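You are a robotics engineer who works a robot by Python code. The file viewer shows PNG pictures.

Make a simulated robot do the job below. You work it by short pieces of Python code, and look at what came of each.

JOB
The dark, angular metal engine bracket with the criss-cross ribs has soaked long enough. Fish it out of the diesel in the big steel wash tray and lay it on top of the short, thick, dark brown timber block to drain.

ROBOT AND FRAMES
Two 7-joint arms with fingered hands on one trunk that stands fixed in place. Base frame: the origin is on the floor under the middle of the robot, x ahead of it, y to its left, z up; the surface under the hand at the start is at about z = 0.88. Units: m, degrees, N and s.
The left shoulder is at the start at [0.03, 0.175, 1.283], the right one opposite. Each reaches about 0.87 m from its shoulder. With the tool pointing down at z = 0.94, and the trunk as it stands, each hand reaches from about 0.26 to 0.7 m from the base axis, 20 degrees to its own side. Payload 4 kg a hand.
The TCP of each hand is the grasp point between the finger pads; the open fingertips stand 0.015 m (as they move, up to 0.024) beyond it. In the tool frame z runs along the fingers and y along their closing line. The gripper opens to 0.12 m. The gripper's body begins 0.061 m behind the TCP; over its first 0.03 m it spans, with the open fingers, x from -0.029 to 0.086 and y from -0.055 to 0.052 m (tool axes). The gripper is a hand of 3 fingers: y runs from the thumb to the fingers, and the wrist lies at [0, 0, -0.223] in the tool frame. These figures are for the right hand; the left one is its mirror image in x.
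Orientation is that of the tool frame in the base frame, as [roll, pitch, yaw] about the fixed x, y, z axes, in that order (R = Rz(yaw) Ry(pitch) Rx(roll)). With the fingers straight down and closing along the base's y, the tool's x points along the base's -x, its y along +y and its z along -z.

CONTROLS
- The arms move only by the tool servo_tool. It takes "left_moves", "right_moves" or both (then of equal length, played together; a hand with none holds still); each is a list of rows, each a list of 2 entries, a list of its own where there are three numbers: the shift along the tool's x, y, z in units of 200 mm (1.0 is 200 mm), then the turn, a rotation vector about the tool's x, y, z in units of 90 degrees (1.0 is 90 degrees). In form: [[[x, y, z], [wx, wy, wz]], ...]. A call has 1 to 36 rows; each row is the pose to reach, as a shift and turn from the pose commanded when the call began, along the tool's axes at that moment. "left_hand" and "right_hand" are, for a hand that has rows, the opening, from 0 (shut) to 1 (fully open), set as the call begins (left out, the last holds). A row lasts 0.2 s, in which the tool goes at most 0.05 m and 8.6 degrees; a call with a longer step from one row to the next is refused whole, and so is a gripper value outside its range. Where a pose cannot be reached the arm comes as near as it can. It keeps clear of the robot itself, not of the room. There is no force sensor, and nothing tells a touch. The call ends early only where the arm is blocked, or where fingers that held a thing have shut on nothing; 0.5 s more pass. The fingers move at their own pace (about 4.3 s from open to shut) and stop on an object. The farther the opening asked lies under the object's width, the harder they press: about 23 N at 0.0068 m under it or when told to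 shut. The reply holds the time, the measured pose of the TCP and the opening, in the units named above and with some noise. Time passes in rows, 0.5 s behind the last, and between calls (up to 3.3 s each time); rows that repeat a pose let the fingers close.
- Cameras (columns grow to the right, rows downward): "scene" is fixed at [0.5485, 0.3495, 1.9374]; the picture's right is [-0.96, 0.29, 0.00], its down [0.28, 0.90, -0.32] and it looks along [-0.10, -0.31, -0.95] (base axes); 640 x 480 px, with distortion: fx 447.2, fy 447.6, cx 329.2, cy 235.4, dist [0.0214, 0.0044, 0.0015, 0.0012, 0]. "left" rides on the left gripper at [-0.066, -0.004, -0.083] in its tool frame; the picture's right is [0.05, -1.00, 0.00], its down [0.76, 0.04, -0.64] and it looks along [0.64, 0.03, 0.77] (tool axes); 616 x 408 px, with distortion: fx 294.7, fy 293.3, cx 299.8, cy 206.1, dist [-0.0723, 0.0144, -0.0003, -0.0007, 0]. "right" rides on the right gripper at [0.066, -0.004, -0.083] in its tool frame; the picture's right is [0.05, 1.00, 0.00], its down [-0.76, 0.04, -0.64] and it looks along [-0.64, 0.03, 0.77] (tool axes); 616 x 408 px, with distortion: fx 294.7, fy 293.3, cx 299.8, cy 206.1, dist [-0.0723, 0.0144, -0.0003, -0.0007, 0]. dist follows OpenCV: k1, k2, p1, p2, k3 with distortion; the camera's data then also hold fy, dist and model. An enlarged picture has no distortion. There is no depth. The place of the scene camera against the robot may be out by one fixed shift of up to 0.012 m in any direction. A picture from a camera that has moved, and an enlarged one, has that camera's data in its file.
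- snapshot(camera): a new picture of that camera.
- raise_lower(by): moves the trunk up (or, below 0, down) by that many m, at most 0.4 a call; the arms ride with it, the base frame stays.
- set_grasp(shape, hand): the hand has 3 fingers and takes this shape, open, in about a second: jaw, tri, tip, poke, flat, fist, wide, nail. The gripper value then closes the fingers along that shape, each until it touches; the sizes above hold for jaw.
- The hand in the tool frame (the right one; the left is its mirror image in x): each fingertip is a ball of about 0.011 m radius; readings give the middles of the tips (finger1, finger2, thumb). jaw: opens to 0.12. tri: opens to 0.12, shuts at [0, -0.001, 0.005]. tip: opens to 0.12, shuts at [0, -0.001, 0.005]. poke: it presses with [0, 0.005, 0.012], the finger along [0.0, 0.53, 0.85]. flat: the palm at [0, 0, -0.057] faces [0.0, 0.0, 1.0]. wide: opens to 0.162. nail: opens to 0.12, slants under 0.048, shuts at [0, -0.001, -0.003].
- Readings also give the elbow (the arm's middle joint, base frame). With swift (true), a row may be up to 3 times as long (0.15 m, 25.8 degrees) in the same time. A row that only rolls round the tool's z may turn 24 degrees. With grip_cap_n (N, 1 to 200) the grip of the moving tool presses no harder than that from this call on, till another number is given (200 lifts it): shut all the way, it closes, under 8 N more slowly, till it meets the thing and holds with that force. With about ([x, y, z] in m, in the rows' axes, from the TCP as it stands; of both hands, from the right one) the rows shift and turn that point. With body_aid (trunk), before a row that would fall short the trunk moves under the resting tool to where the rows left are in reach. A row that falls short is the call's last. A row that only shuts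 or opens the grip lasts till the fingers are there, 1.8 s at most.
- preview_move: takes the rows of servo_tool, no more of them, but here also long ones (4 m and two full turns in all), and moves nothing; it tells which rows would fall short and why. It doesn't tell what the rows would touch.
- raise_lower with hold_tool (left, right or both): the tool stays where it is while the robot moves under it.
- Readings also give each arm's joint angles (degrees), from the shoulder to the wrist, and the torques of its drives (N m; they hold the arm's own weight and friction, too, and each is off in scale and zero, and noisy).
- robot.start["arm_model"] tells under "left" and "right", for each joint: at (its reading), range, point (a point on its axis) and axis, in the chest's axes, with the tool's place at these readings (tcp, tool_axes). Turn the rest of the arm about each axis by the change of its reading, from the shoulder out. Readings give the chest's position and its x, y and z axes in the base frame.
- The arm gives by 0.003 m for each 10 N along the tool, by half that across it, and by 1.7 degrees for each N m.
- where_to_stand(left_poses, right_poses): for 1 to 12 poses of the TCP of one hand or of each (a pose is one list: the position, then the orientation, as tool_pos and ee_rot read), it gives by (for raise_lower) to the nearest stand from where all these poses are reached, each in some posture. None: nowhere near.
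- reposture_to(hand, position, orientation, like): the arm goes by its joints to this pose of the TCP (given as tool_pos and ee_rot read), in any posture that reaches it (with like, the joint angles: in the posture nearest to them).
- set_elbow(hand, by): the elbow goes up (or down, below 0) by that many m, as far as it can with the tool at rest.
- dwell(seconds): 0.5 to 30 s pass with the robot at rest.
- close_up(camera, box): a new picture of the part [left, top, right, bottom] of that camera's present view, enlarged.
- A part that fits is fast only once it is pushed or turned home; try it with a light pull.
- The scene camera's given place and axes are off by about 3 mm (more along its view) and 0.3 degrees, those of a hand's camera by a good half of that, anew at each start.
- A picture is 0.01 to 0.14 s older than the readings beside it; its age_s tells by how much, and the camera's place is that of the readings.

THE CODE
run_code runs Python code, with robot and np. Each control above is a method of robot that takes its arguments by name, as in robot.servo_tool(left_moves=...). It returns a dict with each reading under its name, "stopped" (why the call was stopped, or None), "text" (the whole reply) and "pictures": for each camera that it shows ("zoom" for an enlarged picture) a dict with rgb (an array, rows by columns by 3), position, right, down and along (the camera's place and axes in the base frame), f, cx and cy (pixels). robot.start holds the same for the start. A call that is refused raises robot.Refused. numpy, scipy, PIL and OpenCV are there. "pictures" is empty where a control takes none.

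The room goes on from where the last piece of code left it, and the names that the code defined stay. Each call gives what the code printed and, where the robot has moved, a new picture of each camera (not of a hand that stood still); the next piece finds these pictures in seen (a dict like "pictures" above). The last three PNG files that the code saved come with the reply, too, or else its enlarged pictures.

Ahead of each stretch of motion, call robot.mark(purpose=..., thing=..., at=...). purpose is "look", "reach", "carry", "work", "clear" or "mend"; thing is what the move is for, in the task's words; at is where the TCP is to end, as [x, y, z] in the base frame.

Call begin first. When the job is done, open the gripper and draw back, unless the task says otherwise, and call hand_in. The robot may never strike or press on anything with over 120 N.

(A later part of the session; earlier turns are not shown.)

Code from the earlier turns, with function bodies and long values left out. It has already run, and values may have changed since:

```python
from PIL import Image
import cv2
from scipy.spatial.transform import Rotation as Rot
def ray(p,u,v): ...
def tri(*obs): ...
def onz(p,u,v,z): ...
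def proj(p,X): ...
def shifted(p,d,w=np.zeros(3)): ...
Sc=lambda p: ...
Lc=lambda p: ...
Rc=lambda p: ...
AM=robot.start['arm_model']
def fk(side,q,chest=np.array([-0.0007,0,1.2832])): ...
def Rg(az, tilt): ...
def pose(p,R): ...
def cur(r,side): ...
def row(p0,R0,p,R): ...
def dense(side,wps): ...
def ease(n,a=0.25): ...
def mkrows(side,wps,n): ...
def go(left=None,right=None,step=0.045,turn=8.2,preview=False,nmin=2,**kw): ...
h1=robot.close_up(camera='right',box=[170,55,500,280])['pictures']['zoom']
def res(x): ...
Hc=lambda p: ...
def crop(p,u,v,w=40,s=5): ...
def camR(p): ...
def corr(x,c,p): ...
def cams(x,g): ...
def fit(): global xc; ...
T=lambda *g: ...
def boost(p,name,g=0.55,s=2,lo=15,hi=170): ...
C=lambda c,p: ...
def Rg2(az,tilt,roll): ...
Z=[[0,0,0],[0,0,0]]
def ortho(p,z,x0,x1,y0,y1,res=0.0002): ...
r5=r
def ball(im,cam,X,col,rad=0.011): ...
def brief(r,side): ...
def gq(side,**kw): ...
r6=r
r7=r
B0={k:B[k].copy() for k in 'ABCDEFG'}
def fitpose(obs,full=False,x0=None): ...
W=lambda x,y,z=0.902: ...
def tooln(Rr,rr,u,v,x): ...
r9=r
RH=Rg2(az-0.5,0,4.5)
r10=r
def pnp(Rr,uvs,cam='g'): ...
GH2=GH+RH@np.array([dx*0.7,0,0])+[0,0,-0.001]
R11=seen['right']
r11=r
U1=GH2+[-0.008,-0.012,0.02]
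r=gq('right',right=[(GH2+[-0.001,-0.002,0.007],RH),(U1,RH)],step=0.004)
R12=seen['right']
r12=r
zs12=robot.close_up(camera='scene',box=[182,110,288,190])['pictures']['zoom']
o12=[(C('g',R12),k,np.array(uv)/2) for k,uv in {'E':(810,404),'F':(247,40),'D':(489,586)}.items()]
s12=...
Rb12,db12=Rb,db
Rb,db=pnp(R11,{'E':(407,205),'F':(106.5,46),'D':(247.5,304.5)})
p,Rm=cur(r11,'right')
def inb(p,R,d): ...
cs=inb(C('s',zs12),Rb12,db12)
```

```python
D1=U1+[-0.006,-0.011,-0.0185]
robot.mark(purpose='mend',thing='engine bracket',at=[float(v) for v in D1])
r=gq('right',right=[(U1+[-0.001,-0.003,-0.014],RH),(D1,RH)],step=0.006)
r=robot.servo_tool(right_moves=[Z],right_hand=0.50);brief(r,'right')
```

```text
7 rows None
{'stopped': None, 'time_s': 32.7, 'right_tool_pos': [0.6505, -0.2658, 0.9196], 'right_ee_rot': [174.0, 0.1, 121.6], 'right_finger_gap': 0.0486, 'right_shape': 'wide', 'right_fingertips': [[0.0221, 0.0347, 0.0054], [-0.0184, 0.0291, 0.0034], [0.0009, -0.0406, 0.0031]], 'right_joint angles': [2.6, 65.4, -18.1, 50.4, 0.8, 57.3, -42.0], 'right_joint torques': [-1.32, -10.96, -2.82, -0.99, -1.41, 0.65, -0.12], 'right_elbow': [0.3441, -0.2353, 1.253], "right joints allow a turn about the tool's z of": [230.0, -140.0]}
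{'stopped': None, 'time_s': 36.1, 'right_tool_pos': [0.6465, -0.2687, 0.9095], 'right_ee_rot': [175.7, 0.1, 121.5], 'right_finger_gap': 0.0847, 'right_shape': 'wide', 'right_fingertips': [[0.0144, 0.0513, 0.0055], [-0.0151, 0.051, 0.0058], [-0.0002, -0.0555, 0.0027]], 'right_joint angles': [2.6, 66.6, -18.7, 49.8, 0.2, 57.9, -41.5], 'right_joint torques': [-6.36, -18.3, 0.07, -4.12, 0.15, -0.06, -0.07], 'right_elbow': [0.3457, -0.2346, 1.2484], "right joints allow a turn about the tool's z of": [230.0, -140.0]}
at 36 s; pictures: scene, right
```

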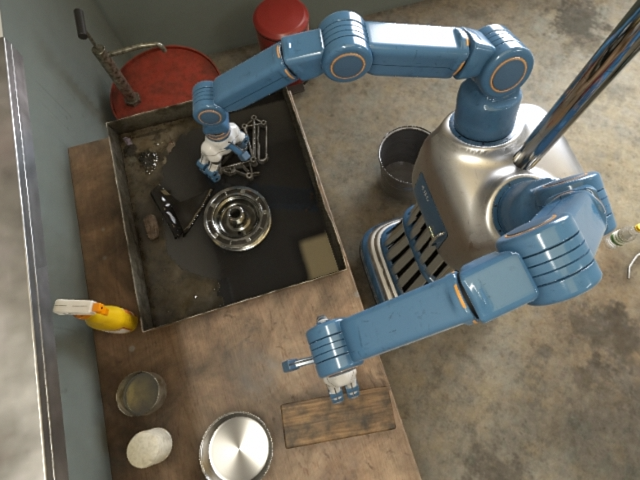

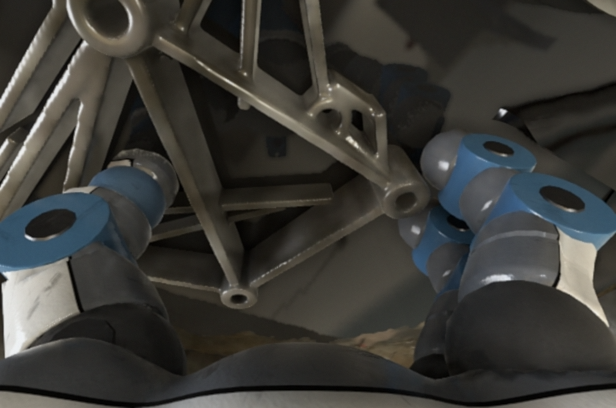

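```python
R13=seen['right'];r13=r
zs13=robot.close_up(camera='scene',box=[182,105,288,185])['pictures']['zoom']
boost(zs13,'b3.png',s=2,hi=255,g=.7);boost(R13,'b1.png',lo=5)
```

```text
at 36 s; pictures: b3.png, b1.png
```

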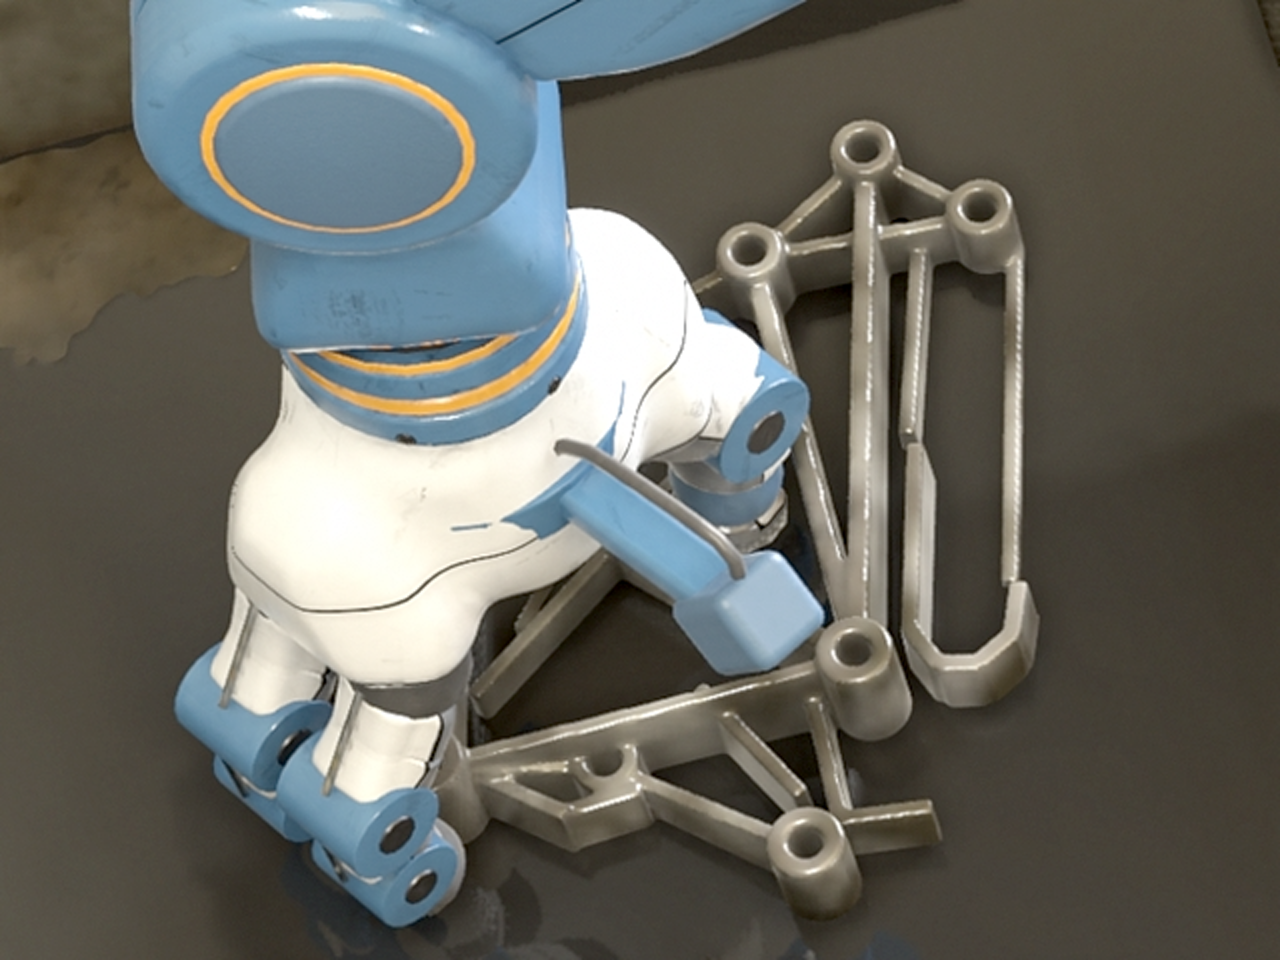

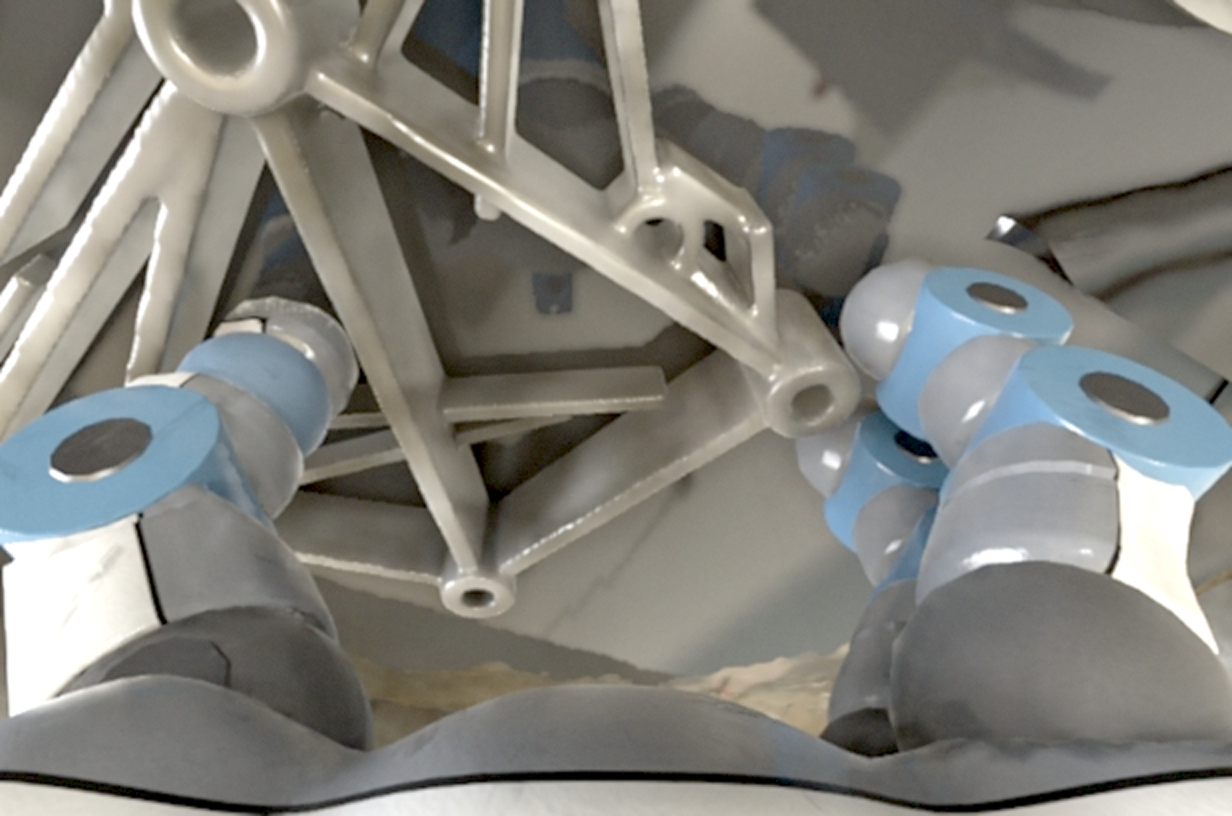

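```python
o13=[(C('g',R13),k,np.array(uv)/2) for k,uv in {'E':(812,405),'F':(218,32),'D':(478,598)}.items()]
s13=[(C('s',zs13),k,np.array(uv)/2) for k,uv in {'A':(863,147),'B':(979,206),'C':(749,249),'F':(853,648),'G':(805,839)}.items()]
Rb,db=fitpose(o13+s13,True);Rb13,db13=Rb,db
print({k:W(*v) for k,v in B0.items()})
p,Rm=cur(r13,'right')
for tp in r13['right_fingertips']: print(Rb.T@(p+Rm@tp-db))
box=(0.555,0.675,-0.30,-0.165)
a=ortho(C('h',h1),0.903,*box);b=ortho(inb(C('s',zs12),Rb12,db12),0.903,*box);c_=ortho(inb(C('s',zs12),Rb12,db12),0.889,*box)
for im in(a,b,c_):
    for x,y in((0.6185,-0.2675),(0.6095,-0.1845),(0.588,-0.2145)):
        cv2.circle(im,(int((x-box[0])/.0002),int((box[3]-y)/.0002)),55,(255,0,0),1)
Image.fromarray(np.hstack([a,b,c_])).save('o1.png')
```

```text
shift [-0.0238 -0.0125 -0.0006] rot [-0.3793 -0.4596  1.5732] rms 0.5575089380688665
{'A': array([ 0.5493, -0.3695,  0.9096]), 'B': array([ 0.5288, -0.35  ,  0.9055]), 'C': array([ 0.5798, -0.3519,  0.9097]), 'D': array([ 0.6542, -0.329 ,  0.9134]), 'E': array([ 0.6747, -0.2469,  0.9165]), 'F': array([ 0.582 , -0.2449,  0.9159]), 'G': array([ 0.6027, -0.206 ,  0.9115])}
[ 0.7083 -0.2194  0.9082]
[ 0.7228 -0.2451  0.9076]
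[ 0.6231 -0.2852  0.9032]
at 36 s; pictures: o1.png
```

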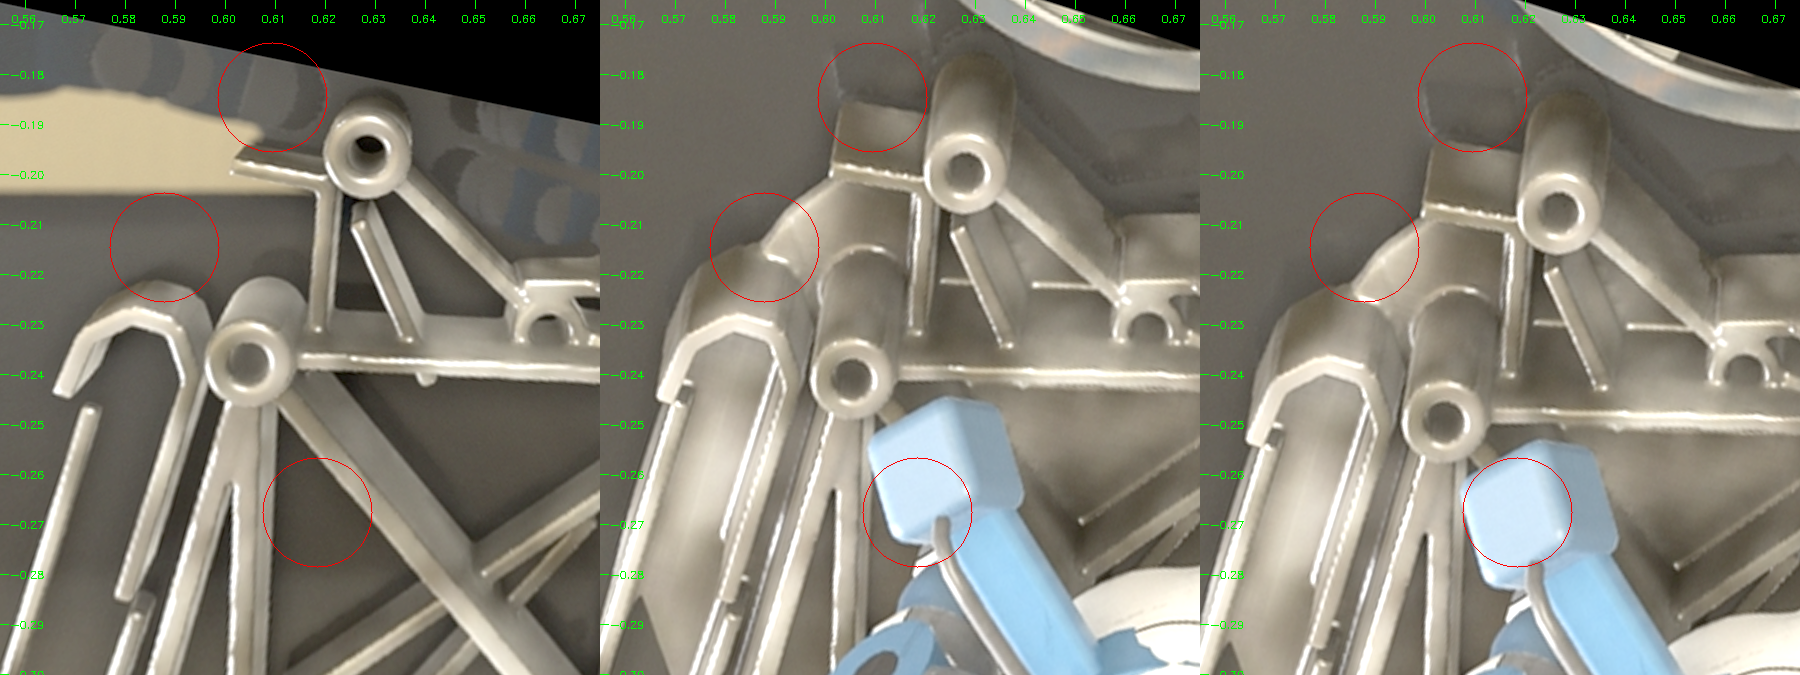

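```python
thb=np.array([0.6215,-0.2765,0.8995]);yawb=np.degrees(np.arctan2(Rb[1,0],Rb[0,0]))
RW=Rg2(107.1+yawb,5,0.7)
GW=W(*thb)-RW@np.array([0,-0.049,0.003]);print(GW)
robot.mark(purpose='mend',thing='engine bracket',at=[float(v) for v in GW])
mid=Rg2(70,2,2.5);pm=W(0.622,-0.280,0.942)-mid@np.array([0,-0.052,0.003])
r=gq('right',right=[(D1+[0,0.002,0.02],RH)],nmin=3,step=0.01)
r=gq('right',right=[(D1+[-0.004,0.008,0.035],Rg2(39,0.5,4)),(pm,mid),(GW+[0,0,0.04],RW)],right_hand=0.463)
```

```text
[ 0.5824 -0.2426  0.9025]
3 rows None
{'stopped': None, 'time_s': 37.1, 'right_tool_pos': [0.6471, -0.2679, 0.9287], 'right_ee_rot': [175.6, 0.2, 121.5], 'right_finger_gap': 0.0822, 'right_shape': 'wide', 'right_fingertips': [[0.0144, 0.0513, 0.0055], [-0.0151, 0.051, 0.0058], [0.0003, -0.0526, 0.0025]], 'right_joint angles': [1.7, 64.7, -18.8, 50.3, -0.1, 59.4, -41.1], 'right_joint torques': [-6.37, -18.4, 0.14, -4.36, 0.17, 0.11, -0.06], 'right_elbow': [0.345, -0.2328, 1.2603], "right joints allow a turn about the tool's z of": [230.0, -150.0]}
13 rows None
{'stopped': None, 'time_s': 40.0, 'right_tool_pos': [0.5825, -0.2431, 0.9421], 'right_ee_rot': [179.2, -5.0, -161.4], 'right_finger_gap': 0.0745, 'right_shape': 'wide', 'right_fingertips': [[0.016, 0.0476, 0.0051], [-0.0149, 0.0482, 0.0045], [0.0007, -0.0493, 0.0029]], 'right_joint angles': [1.9, 55.8, -7.6, 66.6, -17.1, 61.7, -105.4], 'right_joint torques': [-6.53, -16.88, 1.39, -3.55, 0.01, 0.16, -0.06], 'right_elbow': [0.3246, -0.2423, 1.3055], "right joints allow a turn about the tool's z of": [320.0, -80.0]}
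at 40 s; pictures: scene, right
```

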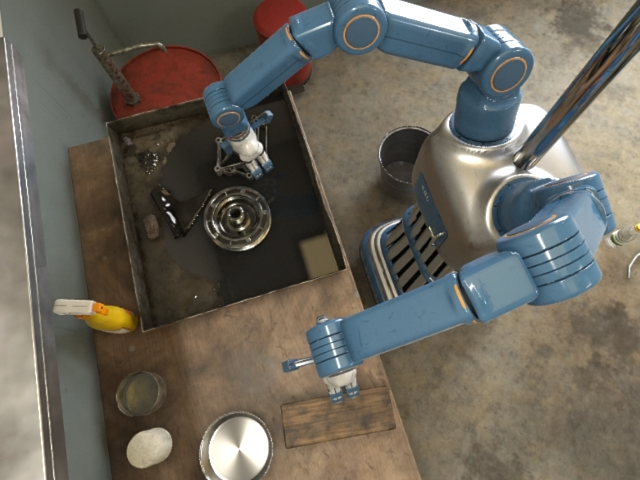

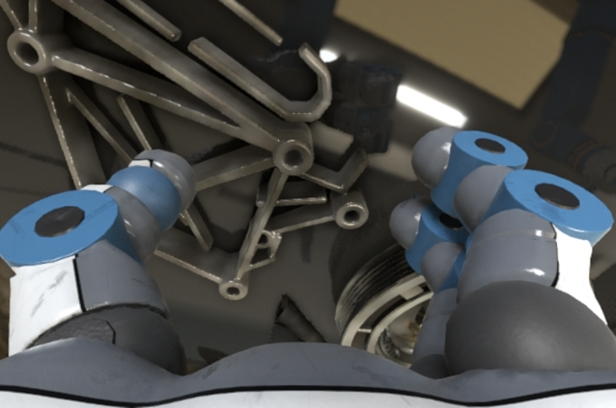

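```python
R14=seen['right'];r14=r
o14=[(C('g',R14),k,uv) for k,uv in {'E':(233,291),'F':(292.5,158),'C':(27.5,53),'G':(351,215.5)}.items()]
fitpose(o14,True);Rb,db=fitpose(o14)
def landing(Rr,Gp,Rg_,tips,zs_=(0.912,),cam='g'):
    im=cv2.resize(np.clip(Rr['rgb']*1.8,0,255).astype(np.uint8),None,fx=2,fy=2,interpolation=cv2.INTER_CUBIC)
    for tp in np.array(tips):
        X=Gp+Rg_@tp;print('world',X,'bracket',Rb.T@(X-db))
        for z,col in((X[2],(0,255,0)),(zs_[0],(255,255,0))):
            pp=np.array([proj(C(cam,Rr),[X[0]+.011*np.cos(a),X[1]+.011*np.sin(a),z])*2 for a in np.linspace(0,6.28,40)]).astype(np.int32)
            cv2.polylines(im,[pp],True,col,1)
    for k,v in B0.items():
        u=proj(C(cam,Rr),W(*v))*2;cv2.circle(im,(int(u[0]),int(u[1])),2,(255,0,0),2)
    Image.fromarray(im).save('g.png')
landing(R14,GW,RW,r['right_fingertips'])
```

```text
shift [-0.0245 -0.012  -0.0003] rot [0.0524 0.0977 1.4684] rms 0.10322854420313937
shift [-0.0246 -0.0119  0.    ] rot [0.    0.    1.465] rms 0.2857070029373465
world [ 0.5516 -0.2027  0.8994] bracket [ 0.5783 -0.1896  0.8994]
world [ 0.5806 -0.1922  0.8973] bracket [ 0.6076 -0.1799  0.8973]
world [ 0.5972 -0.2895  0.899 ] bracket [ 0.6218 -0.2776  0.899 ]
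at 40 s; pictures: g.png
```

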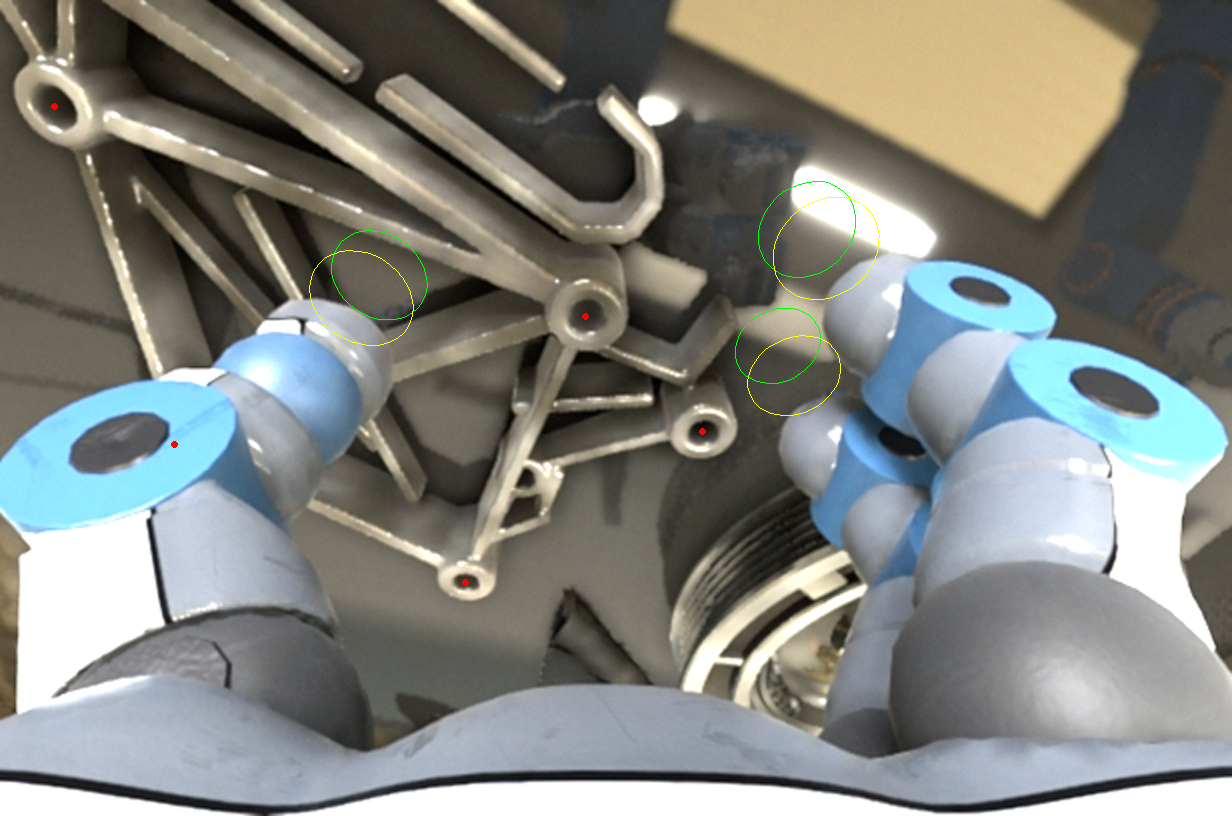

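```python
GW=GW+[-0.0002,0.001,0]
robot.mark(purpose='reach',thing='engine bracket',at=[float(v) for v in GW])
r=gq('right',right=[(GW,RW)],step=0.010)
p,Rm=cur(r,'right')
for tp in r['right_fingertips']: print(Rb.T@(p+Rm@tp-db))
```

```text
6 rows None
{'stopped': None, 'time_s': 41.5, 'right_tool_pos': [0.5817, -0.2412, 0.9061], 'right_ee_rot': [179.7, -4.9, -161.7], 'right_finger_gap': 0.0747, 'right_shape': 'wide', 'right_fingertips': [[0.016, 0.0476, 0.0051], [-0.0149, 0.0482, 0.0045], [0.0006, -0.0497, 0.003]], 'right_joint angles': [2.9, 59.5, -7.8, 66.4, -17.7, 57.9, -104.7], 'right_joint torques': [-5.39, -15.44, 1.16, -2.2, 0.15, 0.15, -0.04], 'right_elbow': [0.3337, -0.2417, 1.2846], "right joints allow a turn about the tool's z of": [320.0, -80.0]}
[ 0.578  -0.1881  0.9026]
[ 0.6074 -0.1786  0.9006]
[ 0.621  -0.2767  0.9029]
at 41 s; pictures: scene, right
```

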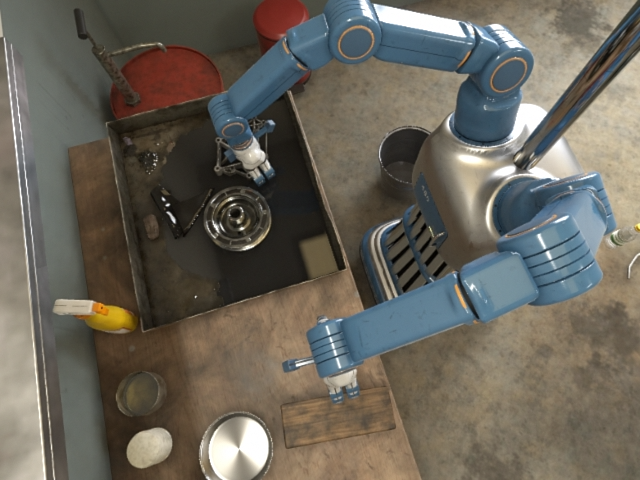

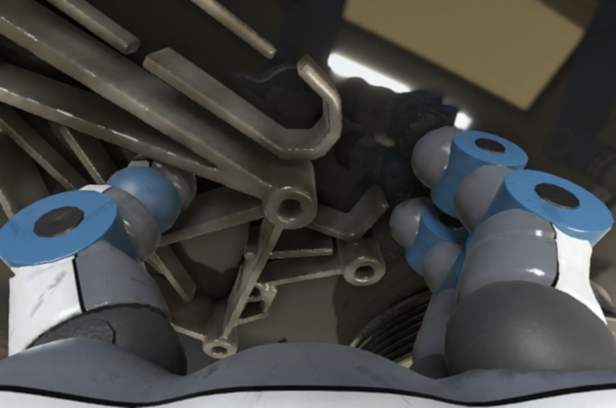

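```python
R15=seen['right']
RW2=Rg2(107.1+yawb,5,-2.3)
GW2=W(0.6215,-0.2763,0.9024)-RW2@np.array([0,-0.0495,0.003]);print(GW2)
robot.mark(purpose='reach',thing='engine bracket',at=[float(v) for v in GW2])
r=gq('right',right=[(GW2,RW2)],nmin=2)
p,Rm=cur(r,'right')
tb=[Rb.T@(p+Rm@tp-db) for tp in r['right_fingertips']];print(tb)
if tb[1][2]<0.8985:
    r=robot.servo_tool(right_moves=[Z]*3,right_hand=0);brief(r,'right')
    p,Rm=cur(r,'right')
    print([Rb.T@(p+Rm@tp-db) for tp in r['right_fingertips']])
```

```text
[ 0.5813 -0.2412  0.9034]
2 rows None
{'stopped': None, 'time_s': 42.2, 'right_tool_pos': [0.5817, -0.2423, 0.9053], 'right_ee_rot': [-177.7, -4.9, -161.5], 'right_finger_gap': 0.0747, 'right_shape': 'wide', 'right_fingertips': [[0.016, 0.0476, 0.0051], [-0.0149, 0.0482, 0.0045], [0.0006, -0.0497, 0.003]], 'right_joint angles': [1.0, 59.0, -9.4, 68.5, -19.5, 55.9, -102.5], 'right_joint torques': [-6.19, -17.39, 1.15, -3.43, 0.0, 0.09, -0.03], 'right_elbow': [0.3327, -0.2365, 1.2894], "right joints allow a turn about the tool's z of": [320.0, -80.0]}
[array([ 0.5777, -0.1896,  0.8997]), array([ 0.607 , -0.1799,  0.8976]), array([ 0.6214, -0.2778,  0.9044])]
{'stopped': None, 'time_s': 46.9, 'right_tool_pos': [0.5814, -0.2429, 0.9082], 'right_ee_rot': [-177.8, -4.7, -161.5], 'right_finger_gap': 0.0299, 'right_shape': 'wide', 'right_fingertips': [[0.0107, 0.0344, 0.0043], [-0.0145, 0.059, 0.0042], [0.0007, -0.0115, 0.0058]], 'right_joint angles': [1.1, 58.7, -9.3, 68.6, -19.3, 55.9, -102.6], 'right_joint torques': [-5.73, -13.5, 2.07, -1.87, 0.35, 0.18, -0.09], 'right_elbow': [0.3342, -0.2339, 1.292], "right joints allow a turn about the tool's z of": [320.0, -80.0]}
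[array([ 0.5865, -0.2012,  0.9035]), array([ 0.6032, -0.1703,  0.9006]), array([ 0.6095, -0.2421,  0.9029])]
at 47 s; pictures: scene, right
```

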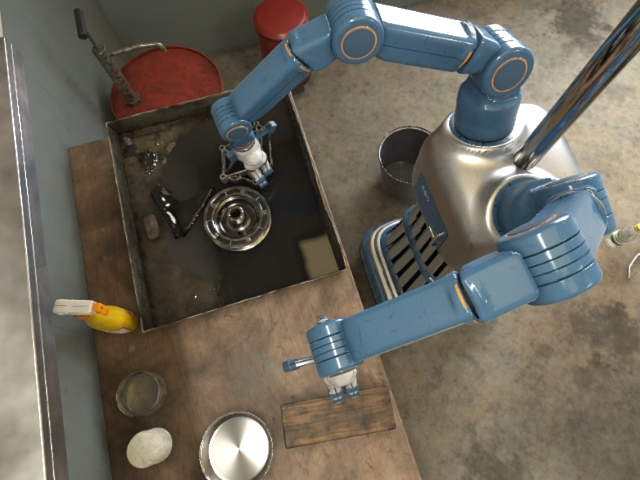

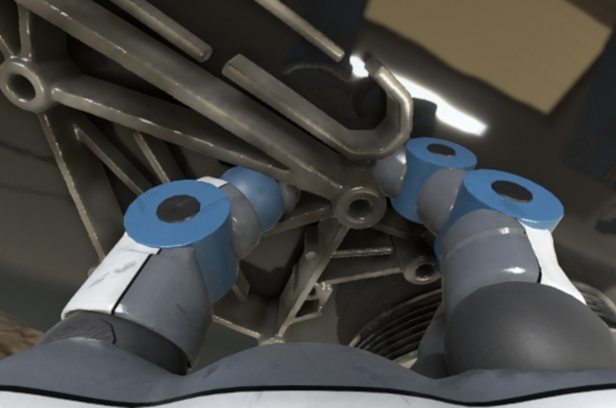

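```python
R16=seen['right'];r16=r
o16=[(C('g',R16),k,uv) for k,uv in {'E':(270,350),'F':(359.5,209),'C':(20,86),'G':(425,272)}.items()]
Rb,db=fitpose(o16,True)
p,Rm=cur(r,'right')
for tp in r['right_fingertips']: print(Rb.T@(p+Rm@tp-db))
zs16=robot.close_up(camera='scene',box=[195,112,301,192])['pictures']['zoom']
boost(zs16,'b3.png',s=2,hi=255,g=.7);boost(R16,'b1.png',lo=5)
```

```text
shift [-0.0292  0.0089  0.    ] rot [ 0.4279 -0.4072  4.2267] rms 1.04464989702461
[ 0.5932 -0.2206  0.9033]
[ 0.6114 -0.1906  0.9   ]
[ 0.6142 -0.2626  0.9029]
at 47 s; pictures: b3.png, b1.png
```

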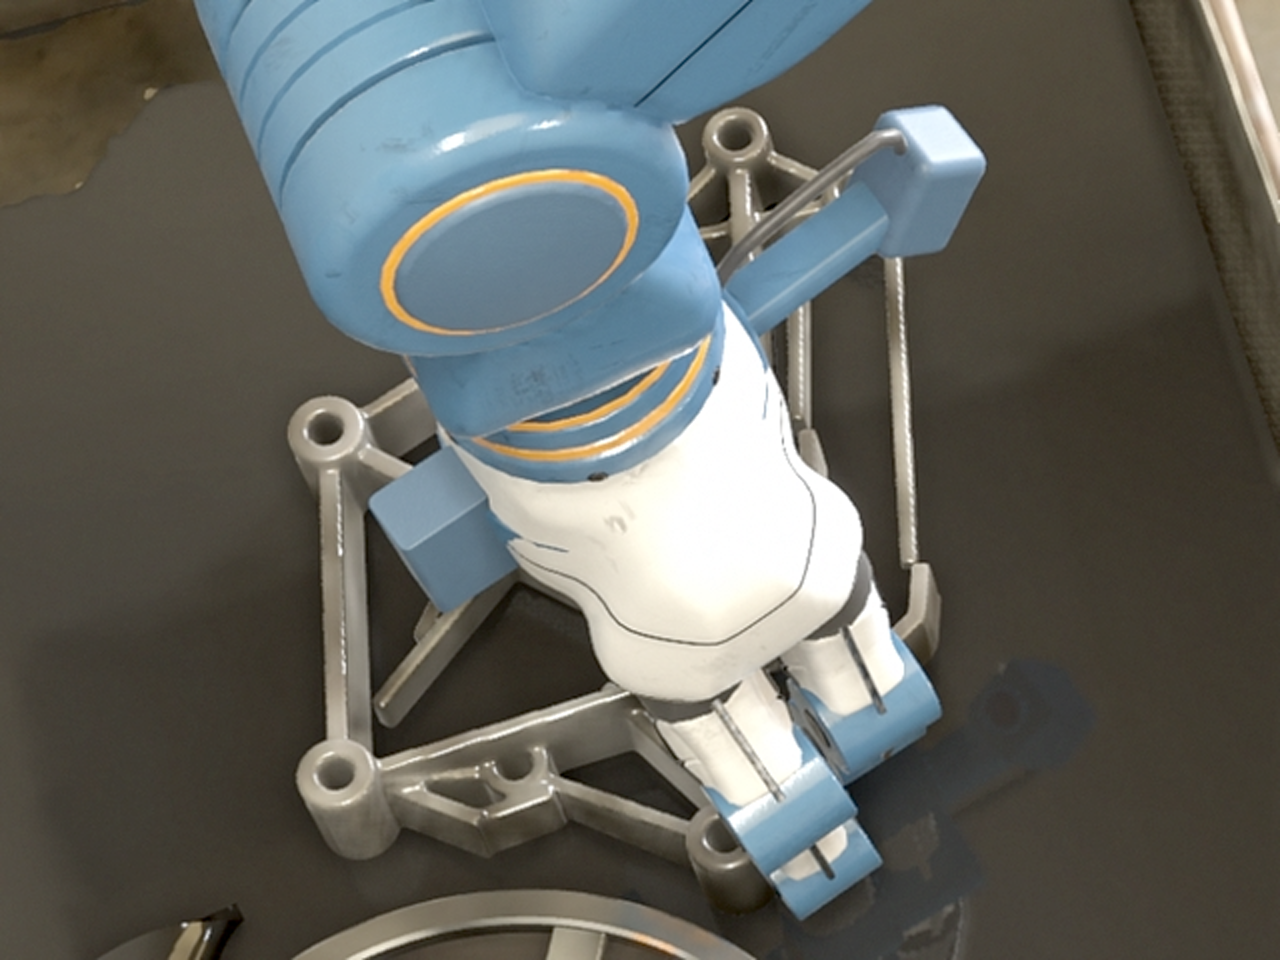

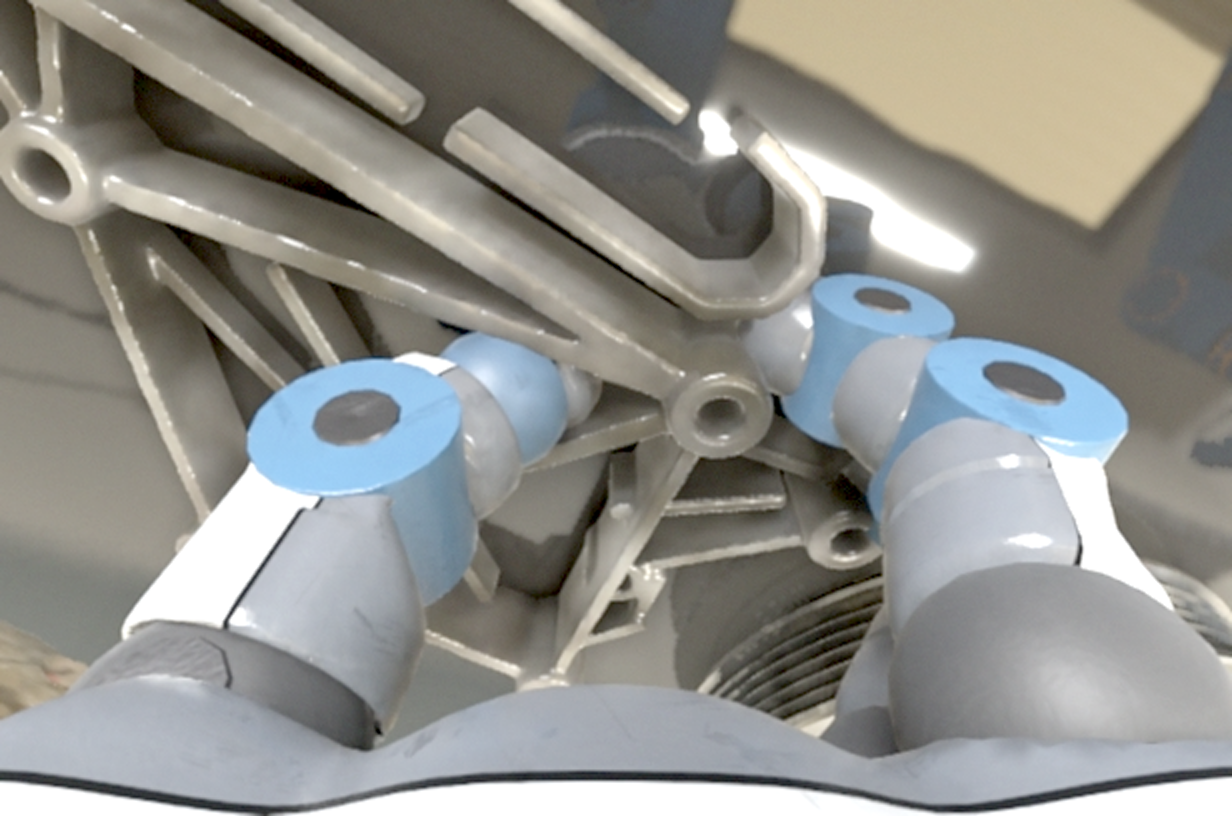

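```python
U2=GW2+[0,-0.002,0.015]
robot.mark(purpose='carry',thing='engine bracket',at=[float(v) for v in U2])
r=gq('right',right=[(U2,RW2)],step=0.004)
```

```text
5 rows None
{'stopped': None, 'time_s': 48.3, 'right_tool_pos': [0.581, -0.2434, 0.9237], 'right_ee_rot': [-178.0, -4.6, -161.4], 'right_finger_gap': 0.028, 'right_shape': 'wide', 'right_fingertips': [[0.0132, 0.0321, 0.0052], [-0.0119, 0.0524, 0.0048], [0.0003, -0.0064, 0.0022]], 'right_joint angles': [0.8, 57.1, -9.1, 68.8, -19.3, 57.4, -103.0], 'right_joint torques': [-4.65, -14.05, 1.03, -1.96, -0.09, -0.08, -0.03], 'right_elbow': [0.331, -0.2363, 1.3014], "right joints allow a turn about the tool's z of": [320.0, -80.0]}
at 48 s; pictures: scene, right
```

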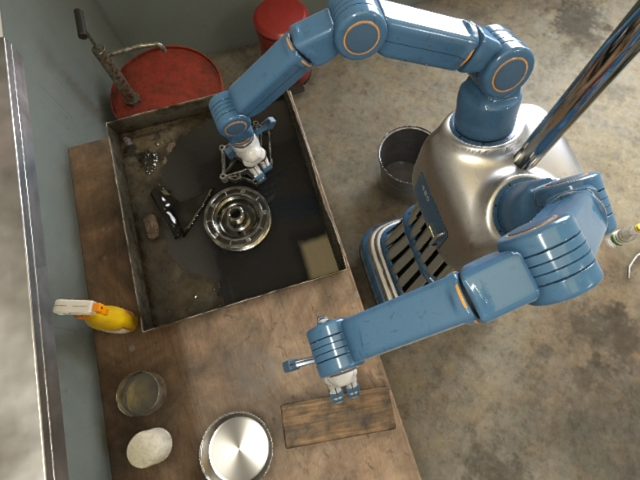

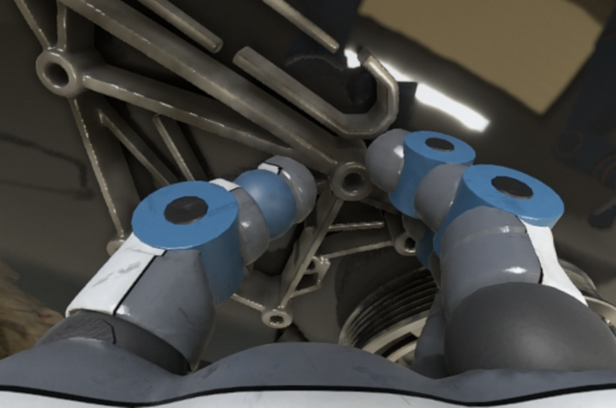

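```python
R17=seen['right'];r17=r
o17=[(C('g',R17),k,uv) for k,uv in {'E':(276.5,319.5),'F':(351.5,183),'C':(57,75),'G':(409,245)}.items()]
Rb,db=fitpose(o17,True)
p,Rm=cur(r,'right')
for tp in r['right_fingertips']: print(Rb.T@(p+Rm@tp-db))
c=robot.close_up(camera='right',box=[200,90,480,277])['pictures']['zoom']
im=cv2.resize(np.clip(c['rgb']*1.8,0,255).astype(np.uint8),None,fx=2,fy=2,interpolation=cv2.INTER_CUBIC)
for tp in r['right_fingertips']: ball(im,C('g',c),p+Rm@tp,(255,0,0))
Image.fromarray(im).save('g.png')
# external force estimate from torques
def jac(side,q):
    m=AM[side];R=np.eye(3);t_=np.zeros(3);ax=[];P=[]
    for i in range(7):
        a=np.array(m['axis'][i]);a/=np.linalg.norm(a);p=np.array(m['point'][i]);P.append(R@p+t_);ax.append(R@a)
        Ri=Rot.from_rotvec(a*np.radians(q[i]-m['at'][i])).as_matrix();t_=R@(p-Ri@p)+t_;R=R@Ri
    e=R@np.array(m['tcp'])+t_
    return np.array([np.r_[np.cross(a,e-p),a] for a,p in zip(ax,P)]).T
def wrench(ra,refs,side='right'):
    d=np.array(ra[side+'_joint torques'])-np.mean([x[side+'_joint torques'] for x in refs],0)
    J=jac(side,ra[side+'_joint angles']);w=1/np.array([.35,.35,.3,.3,.08,.08,.04])
    A=np.vstack([(J.T*w[:,None]),np.diag([1/3,1/3,1/20,1/.5,1/.5,1/.3])])
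    return -np.linalg.lstsq(A,np.r_[d*w,np.zeros(6)],rcond=None)[0]
print('h closed',wrench(r11,[r9,r10]),'h lifted',wrench(r12,[r9,r10]))
print('w closed',wrench(r16,[r14]),'w lifted',wrench(r17,[r14]))
print('P5 down',wrench(r6,[r5]),'P5 closed',wrench(r7,[r5]))
```

```text
shift [-0.0296  0.0083 -0.0015] rot [0.1687 0.2636 4.3739] rms 1.177470130532575
[ 0.5912 -0.2233  0.9197]
[ 0.6105 -0.1974  0.9174]
[ 0.6134 -0.2572  0.9232]
h closed [-1.1664  0.1161  2.8852 -0.2886 -0.016  -0.0378] h lifted [ 0.8751 -0.3959 -4.6035  0.1741  0.0004  0.0431]
w closed [ 0.2264 -1.1477  5.8162 -0.1201 -0.0925 -0.0192] w lifted [ 0.5316  0.8152  6.3299 -0.0129  0.2687  0.0104]
P5 down [-0.2912  0.2196  2.0205 -0.1202 -0.3321 -0.0177] P5 closed [ 0.0038 -0.2742  0.2477 -0.077  -0.0711 -0.0327]
at 48 s; pictures: g.png
```

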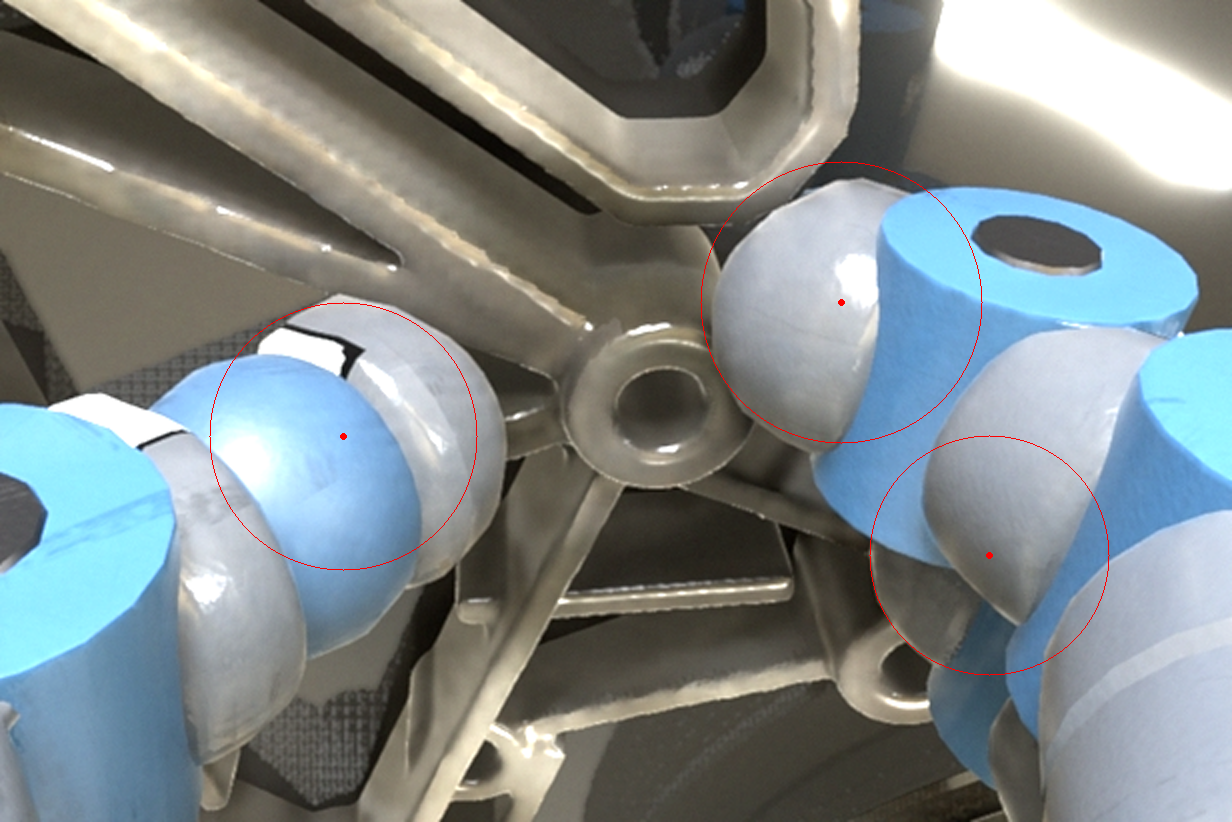

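```python
Rb,db=fitpose(o17);yawb=np.degrees(np.arctan2(Rb[1,0],Rb[0,0]))
RW3=Rg2(107.5+yawb,5,-4.0)
GW3=W(0.6215,-0.2763,0.9032)-RW3@np.array([0,-0.0495,0.003]);print(GW3)
robot.mark(purpose='mend',thing='engine bracket',at=[float(v) for v in GW3])
r=gq('right',right=[(U2+[-0.001,0.003,0.011],RW2),(GW3+[0,0,0.03],RW3)],nmin=9,right_hand=0.463)
```

```text
shift [-0.03    0.0084 -0.9802] rot [0.     0.     4.3615] rms 2.0614540421998626
[ 0.5733 -0.2218  0.9027]
9 rows None
{'stopped': None, 'time_s': 50.5, 'right_tool_pos': [0.5737, -0.2214, 0.9344], 'right_ee_rot': [-176.1, -4.9, -158.4], 'right_finger_gap': 0.0745, 'right_shape': 'wide', 'right_fingertips': [[0.015, 0.0481, 0.0045], [-0.0157, 0.0479, 0.0054], [0.0005, -0.0494, 0.0028]], 'right_joint angles': [-2.7, 54.9, -9.6, 73.6, -21.5, 55.8, -101.4], 'right_joint torques': [-5.93, -17.25, 1.1, -3.33, -0.09, 0.08, -0.04], 'right_elbow': [0.3242, -0.2191, 1.3182], "right joints allow a turn about the tool's z of": [320.0, -80.0]}
at 50 s; pictures: scene, right
```

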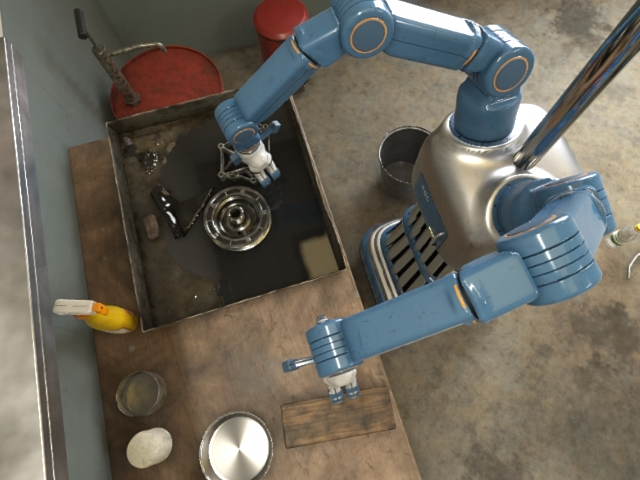

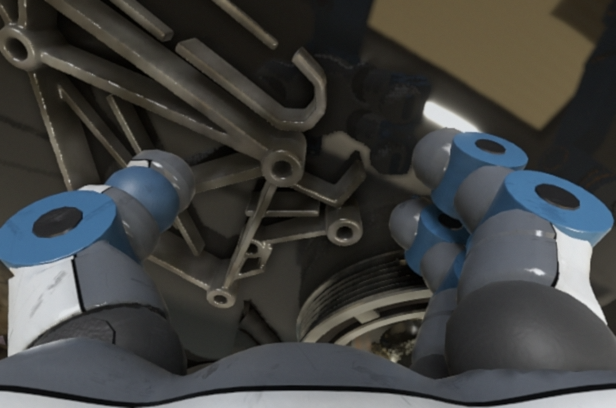

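```python
R18=seen['right'];r18=r
o18=[(C('g',R18),k,uv) for k,uv in {'E':(221,299.5),'F':(282,170),'C':(15,49),'G':(344,233)}.items()]
fitpose(o18,True);Rb,db=fitpose(o18)
landing(R18,GW3,RW3,r['right_fingertips'])
zp=robot.close_up(camera='scene',box=[185,170,291,255])['pictures']['zoom']
boost(zp,'b3.png',s=1.5,hi=255,g=.7)
```

```text
shift [-0.029   0.0046 -0.0007] rot [-0.0869  0.4173  3.571 ] rms 0.3638890372476492
shift [-0.0293  0.0047 -0.9967] rot [0.     0.     3.6921] rms 0.8868892025823225
world [ 0.5413 -0.1832  0.8962] bracket [ 0.5763 -0.1848  0.8962]
world [ 0.5698 -0.1723  0.8927] bracket [ 0.6055 -0.1757  0.8927]
world [ 0.5911 -0.268   0.9034] bracket [ 0.6205 -0.2726  0.9034]
at 50 s; pictures: g.png, b3.png
```

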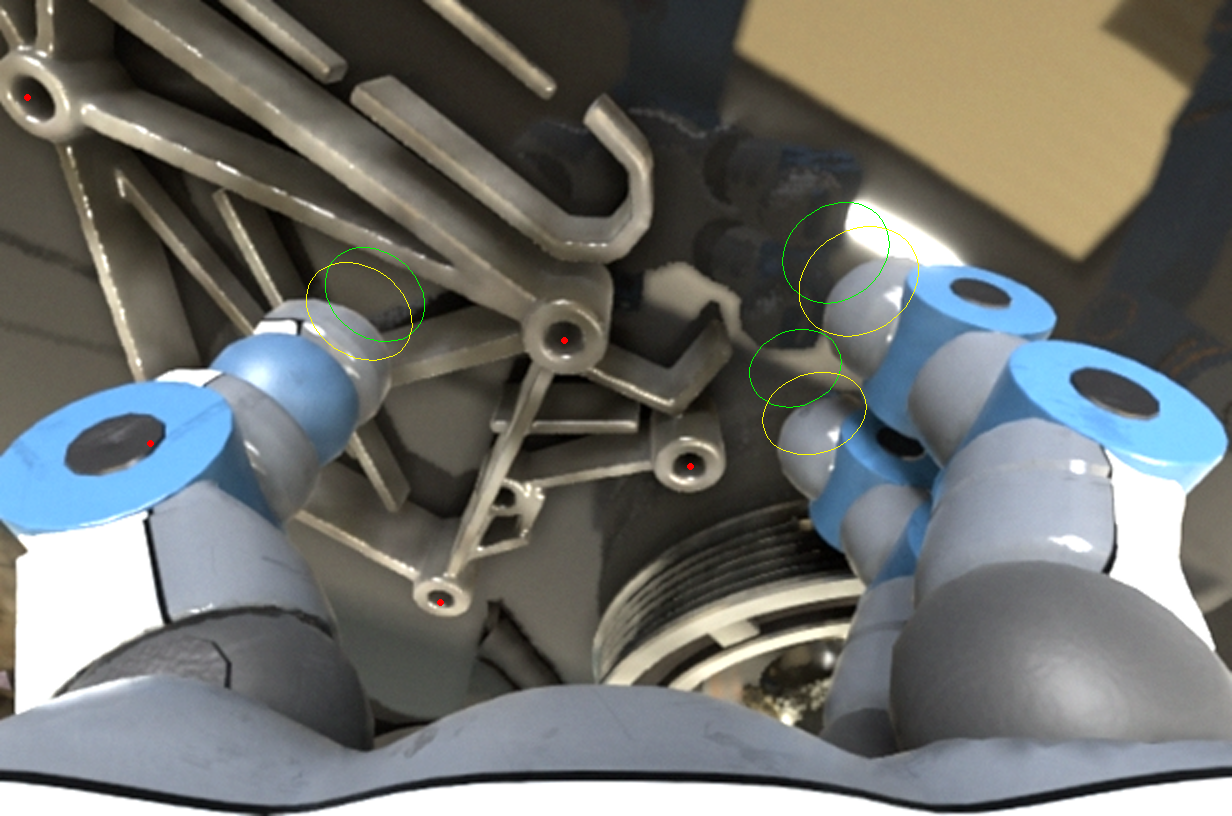

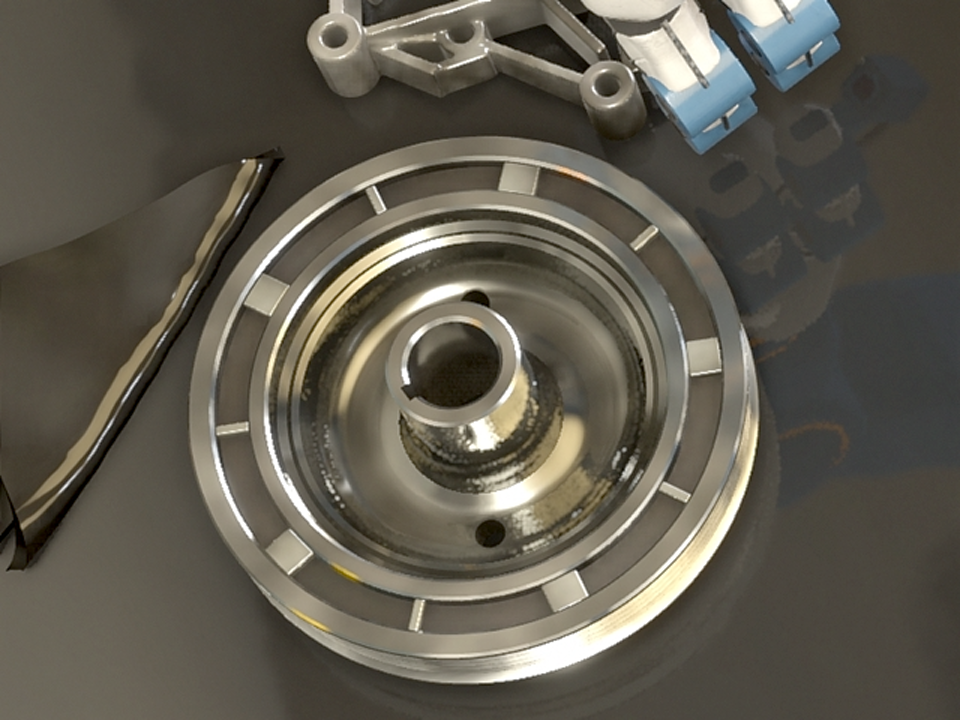

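```python
yawb=np.degrees(np.arctan2(Rb[1,0],Rb[0,0]))
RW3=Rg2(107.3+yawb,5,-4.0)
GW3=W(0.6215,-0.2763,0.9025)-RW3@np.array([0,-0.0495,0.003]);print(GW3)
robot.mark(purpose='reach',thing='engine bracket',at=[float(v) for v in GW3])
def tipsb(r,side='right'):
    p,Rm=cur(r,side);return np.array([Rb.T@(p+Rm@tp-db) for tp in r[side+'_fingertips']])
r=gq('right',right=[(GW3+[0,0,0.02],RW3),(GW3,RW3)],step=0.008)
r19=r;print(tipsb(r),wrench(r,[r14,r18]))
```

```text
[ 0.5748 -0.2253  0.902 ]
6 rows None
{'stopped': None, 'time_s': 52.0, 'right_tool_pos': [0.5751, -0.2251, 0.9051], 'right_ee_rot': [-176.5, -4.8, -159.1], 'right_finger_gap': 0.0744, 'right_shape': 'wide', 'right_fingertips': [[0.015, 0.0481, 0.0045], [-0.0152, 0.0477, 0.0047], [0.0005, -0.0494, 0.0028]], 'right_joint angles': [-1.1, 58.0, -9.5, 72.3, -21.4, 53.5, -101.1], 'right_joint torques': [-4.7, -15.04, 1.44, -2.52, -0.05, -0.02, -0.07], 'right_elbow': [0.3332, -0.2256, 1.2978], "right joints allow a turn about the tool's z of": [320.0, -90.0]}
[[ 0.5783 -0.1877  0.899 ]
 [ 0.6072 -0.1792  0.8963]
 [ 0.6215 -0.2761  0.9054]] [-0.2062  0.5752  4.4504 -0.1209  0.0339 -0.0212]
at 52 s; pictures: scene, right
```

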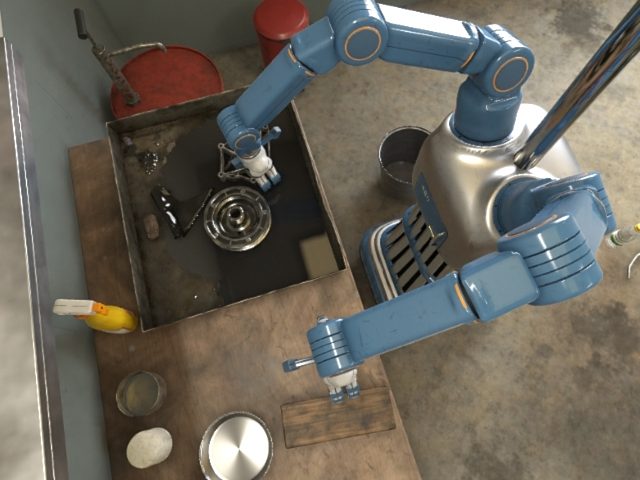

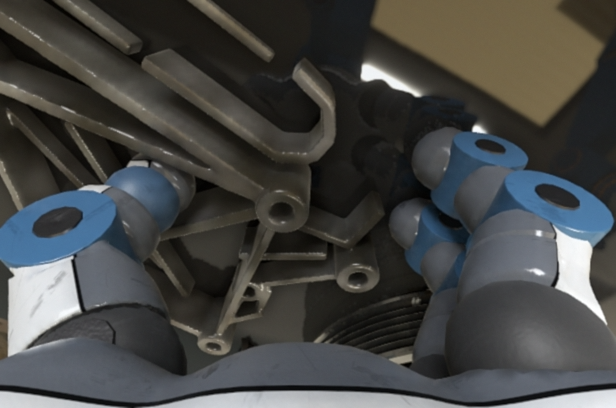

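```python
RW4=Rg2(107.3+yawb,4,-2.5)
GW4=W(0.6215,-0.2763,0.9032)-RW4@np.array([0,-0.0495,0.003]);print(GW4)
r=gq('right',right=[(GW4,RW4)],nmin=6,right_hand=0.045/0.162)
r20=r;print(tipsb(r),wrench(r,[r14,r18]))
```

```text
[ 0.5747 -0.2253  0.904 ]
6 rows None
{'stopped': None, 'time_s': 53.7, 'right_tool_pos': [0.5747, -0.2255, 0.9047], 'right_ee_rot': [-177.7, -4.2, -159.2], 'right_finger_gap': 0.0464, 'right_shape': 'wide', 'right_fingertips': [[0.0157, 0.0267, 0.0031], [-0.017, 0.0392, 0.0061], [-0.0005, -0.0329, 0.0021]], 'right_joint angles': [-0.2, 57.7, -8.7, 72.6, -20.8, 53.2, -101.9], 'right_joint torques': [-6.18, -17.77, 1.26, -3.31, -0.32, -0.02, -0.04], 'right_elbow': [0.3332, -0.2321, 1.301], "right joints allow a turn about the tool's z of": [320.0, -80.0]}
[[ 0.5838 -0.2084  0.9017]
 [ 0.6111 -0.1871  0.8958]
 [ 0.617  -0.2605  0.9039]] [ 1.1363  0.1454 -0.6775  0.2477  0.4299 -0.0363]
at 54 s; pictures: scene, right
```

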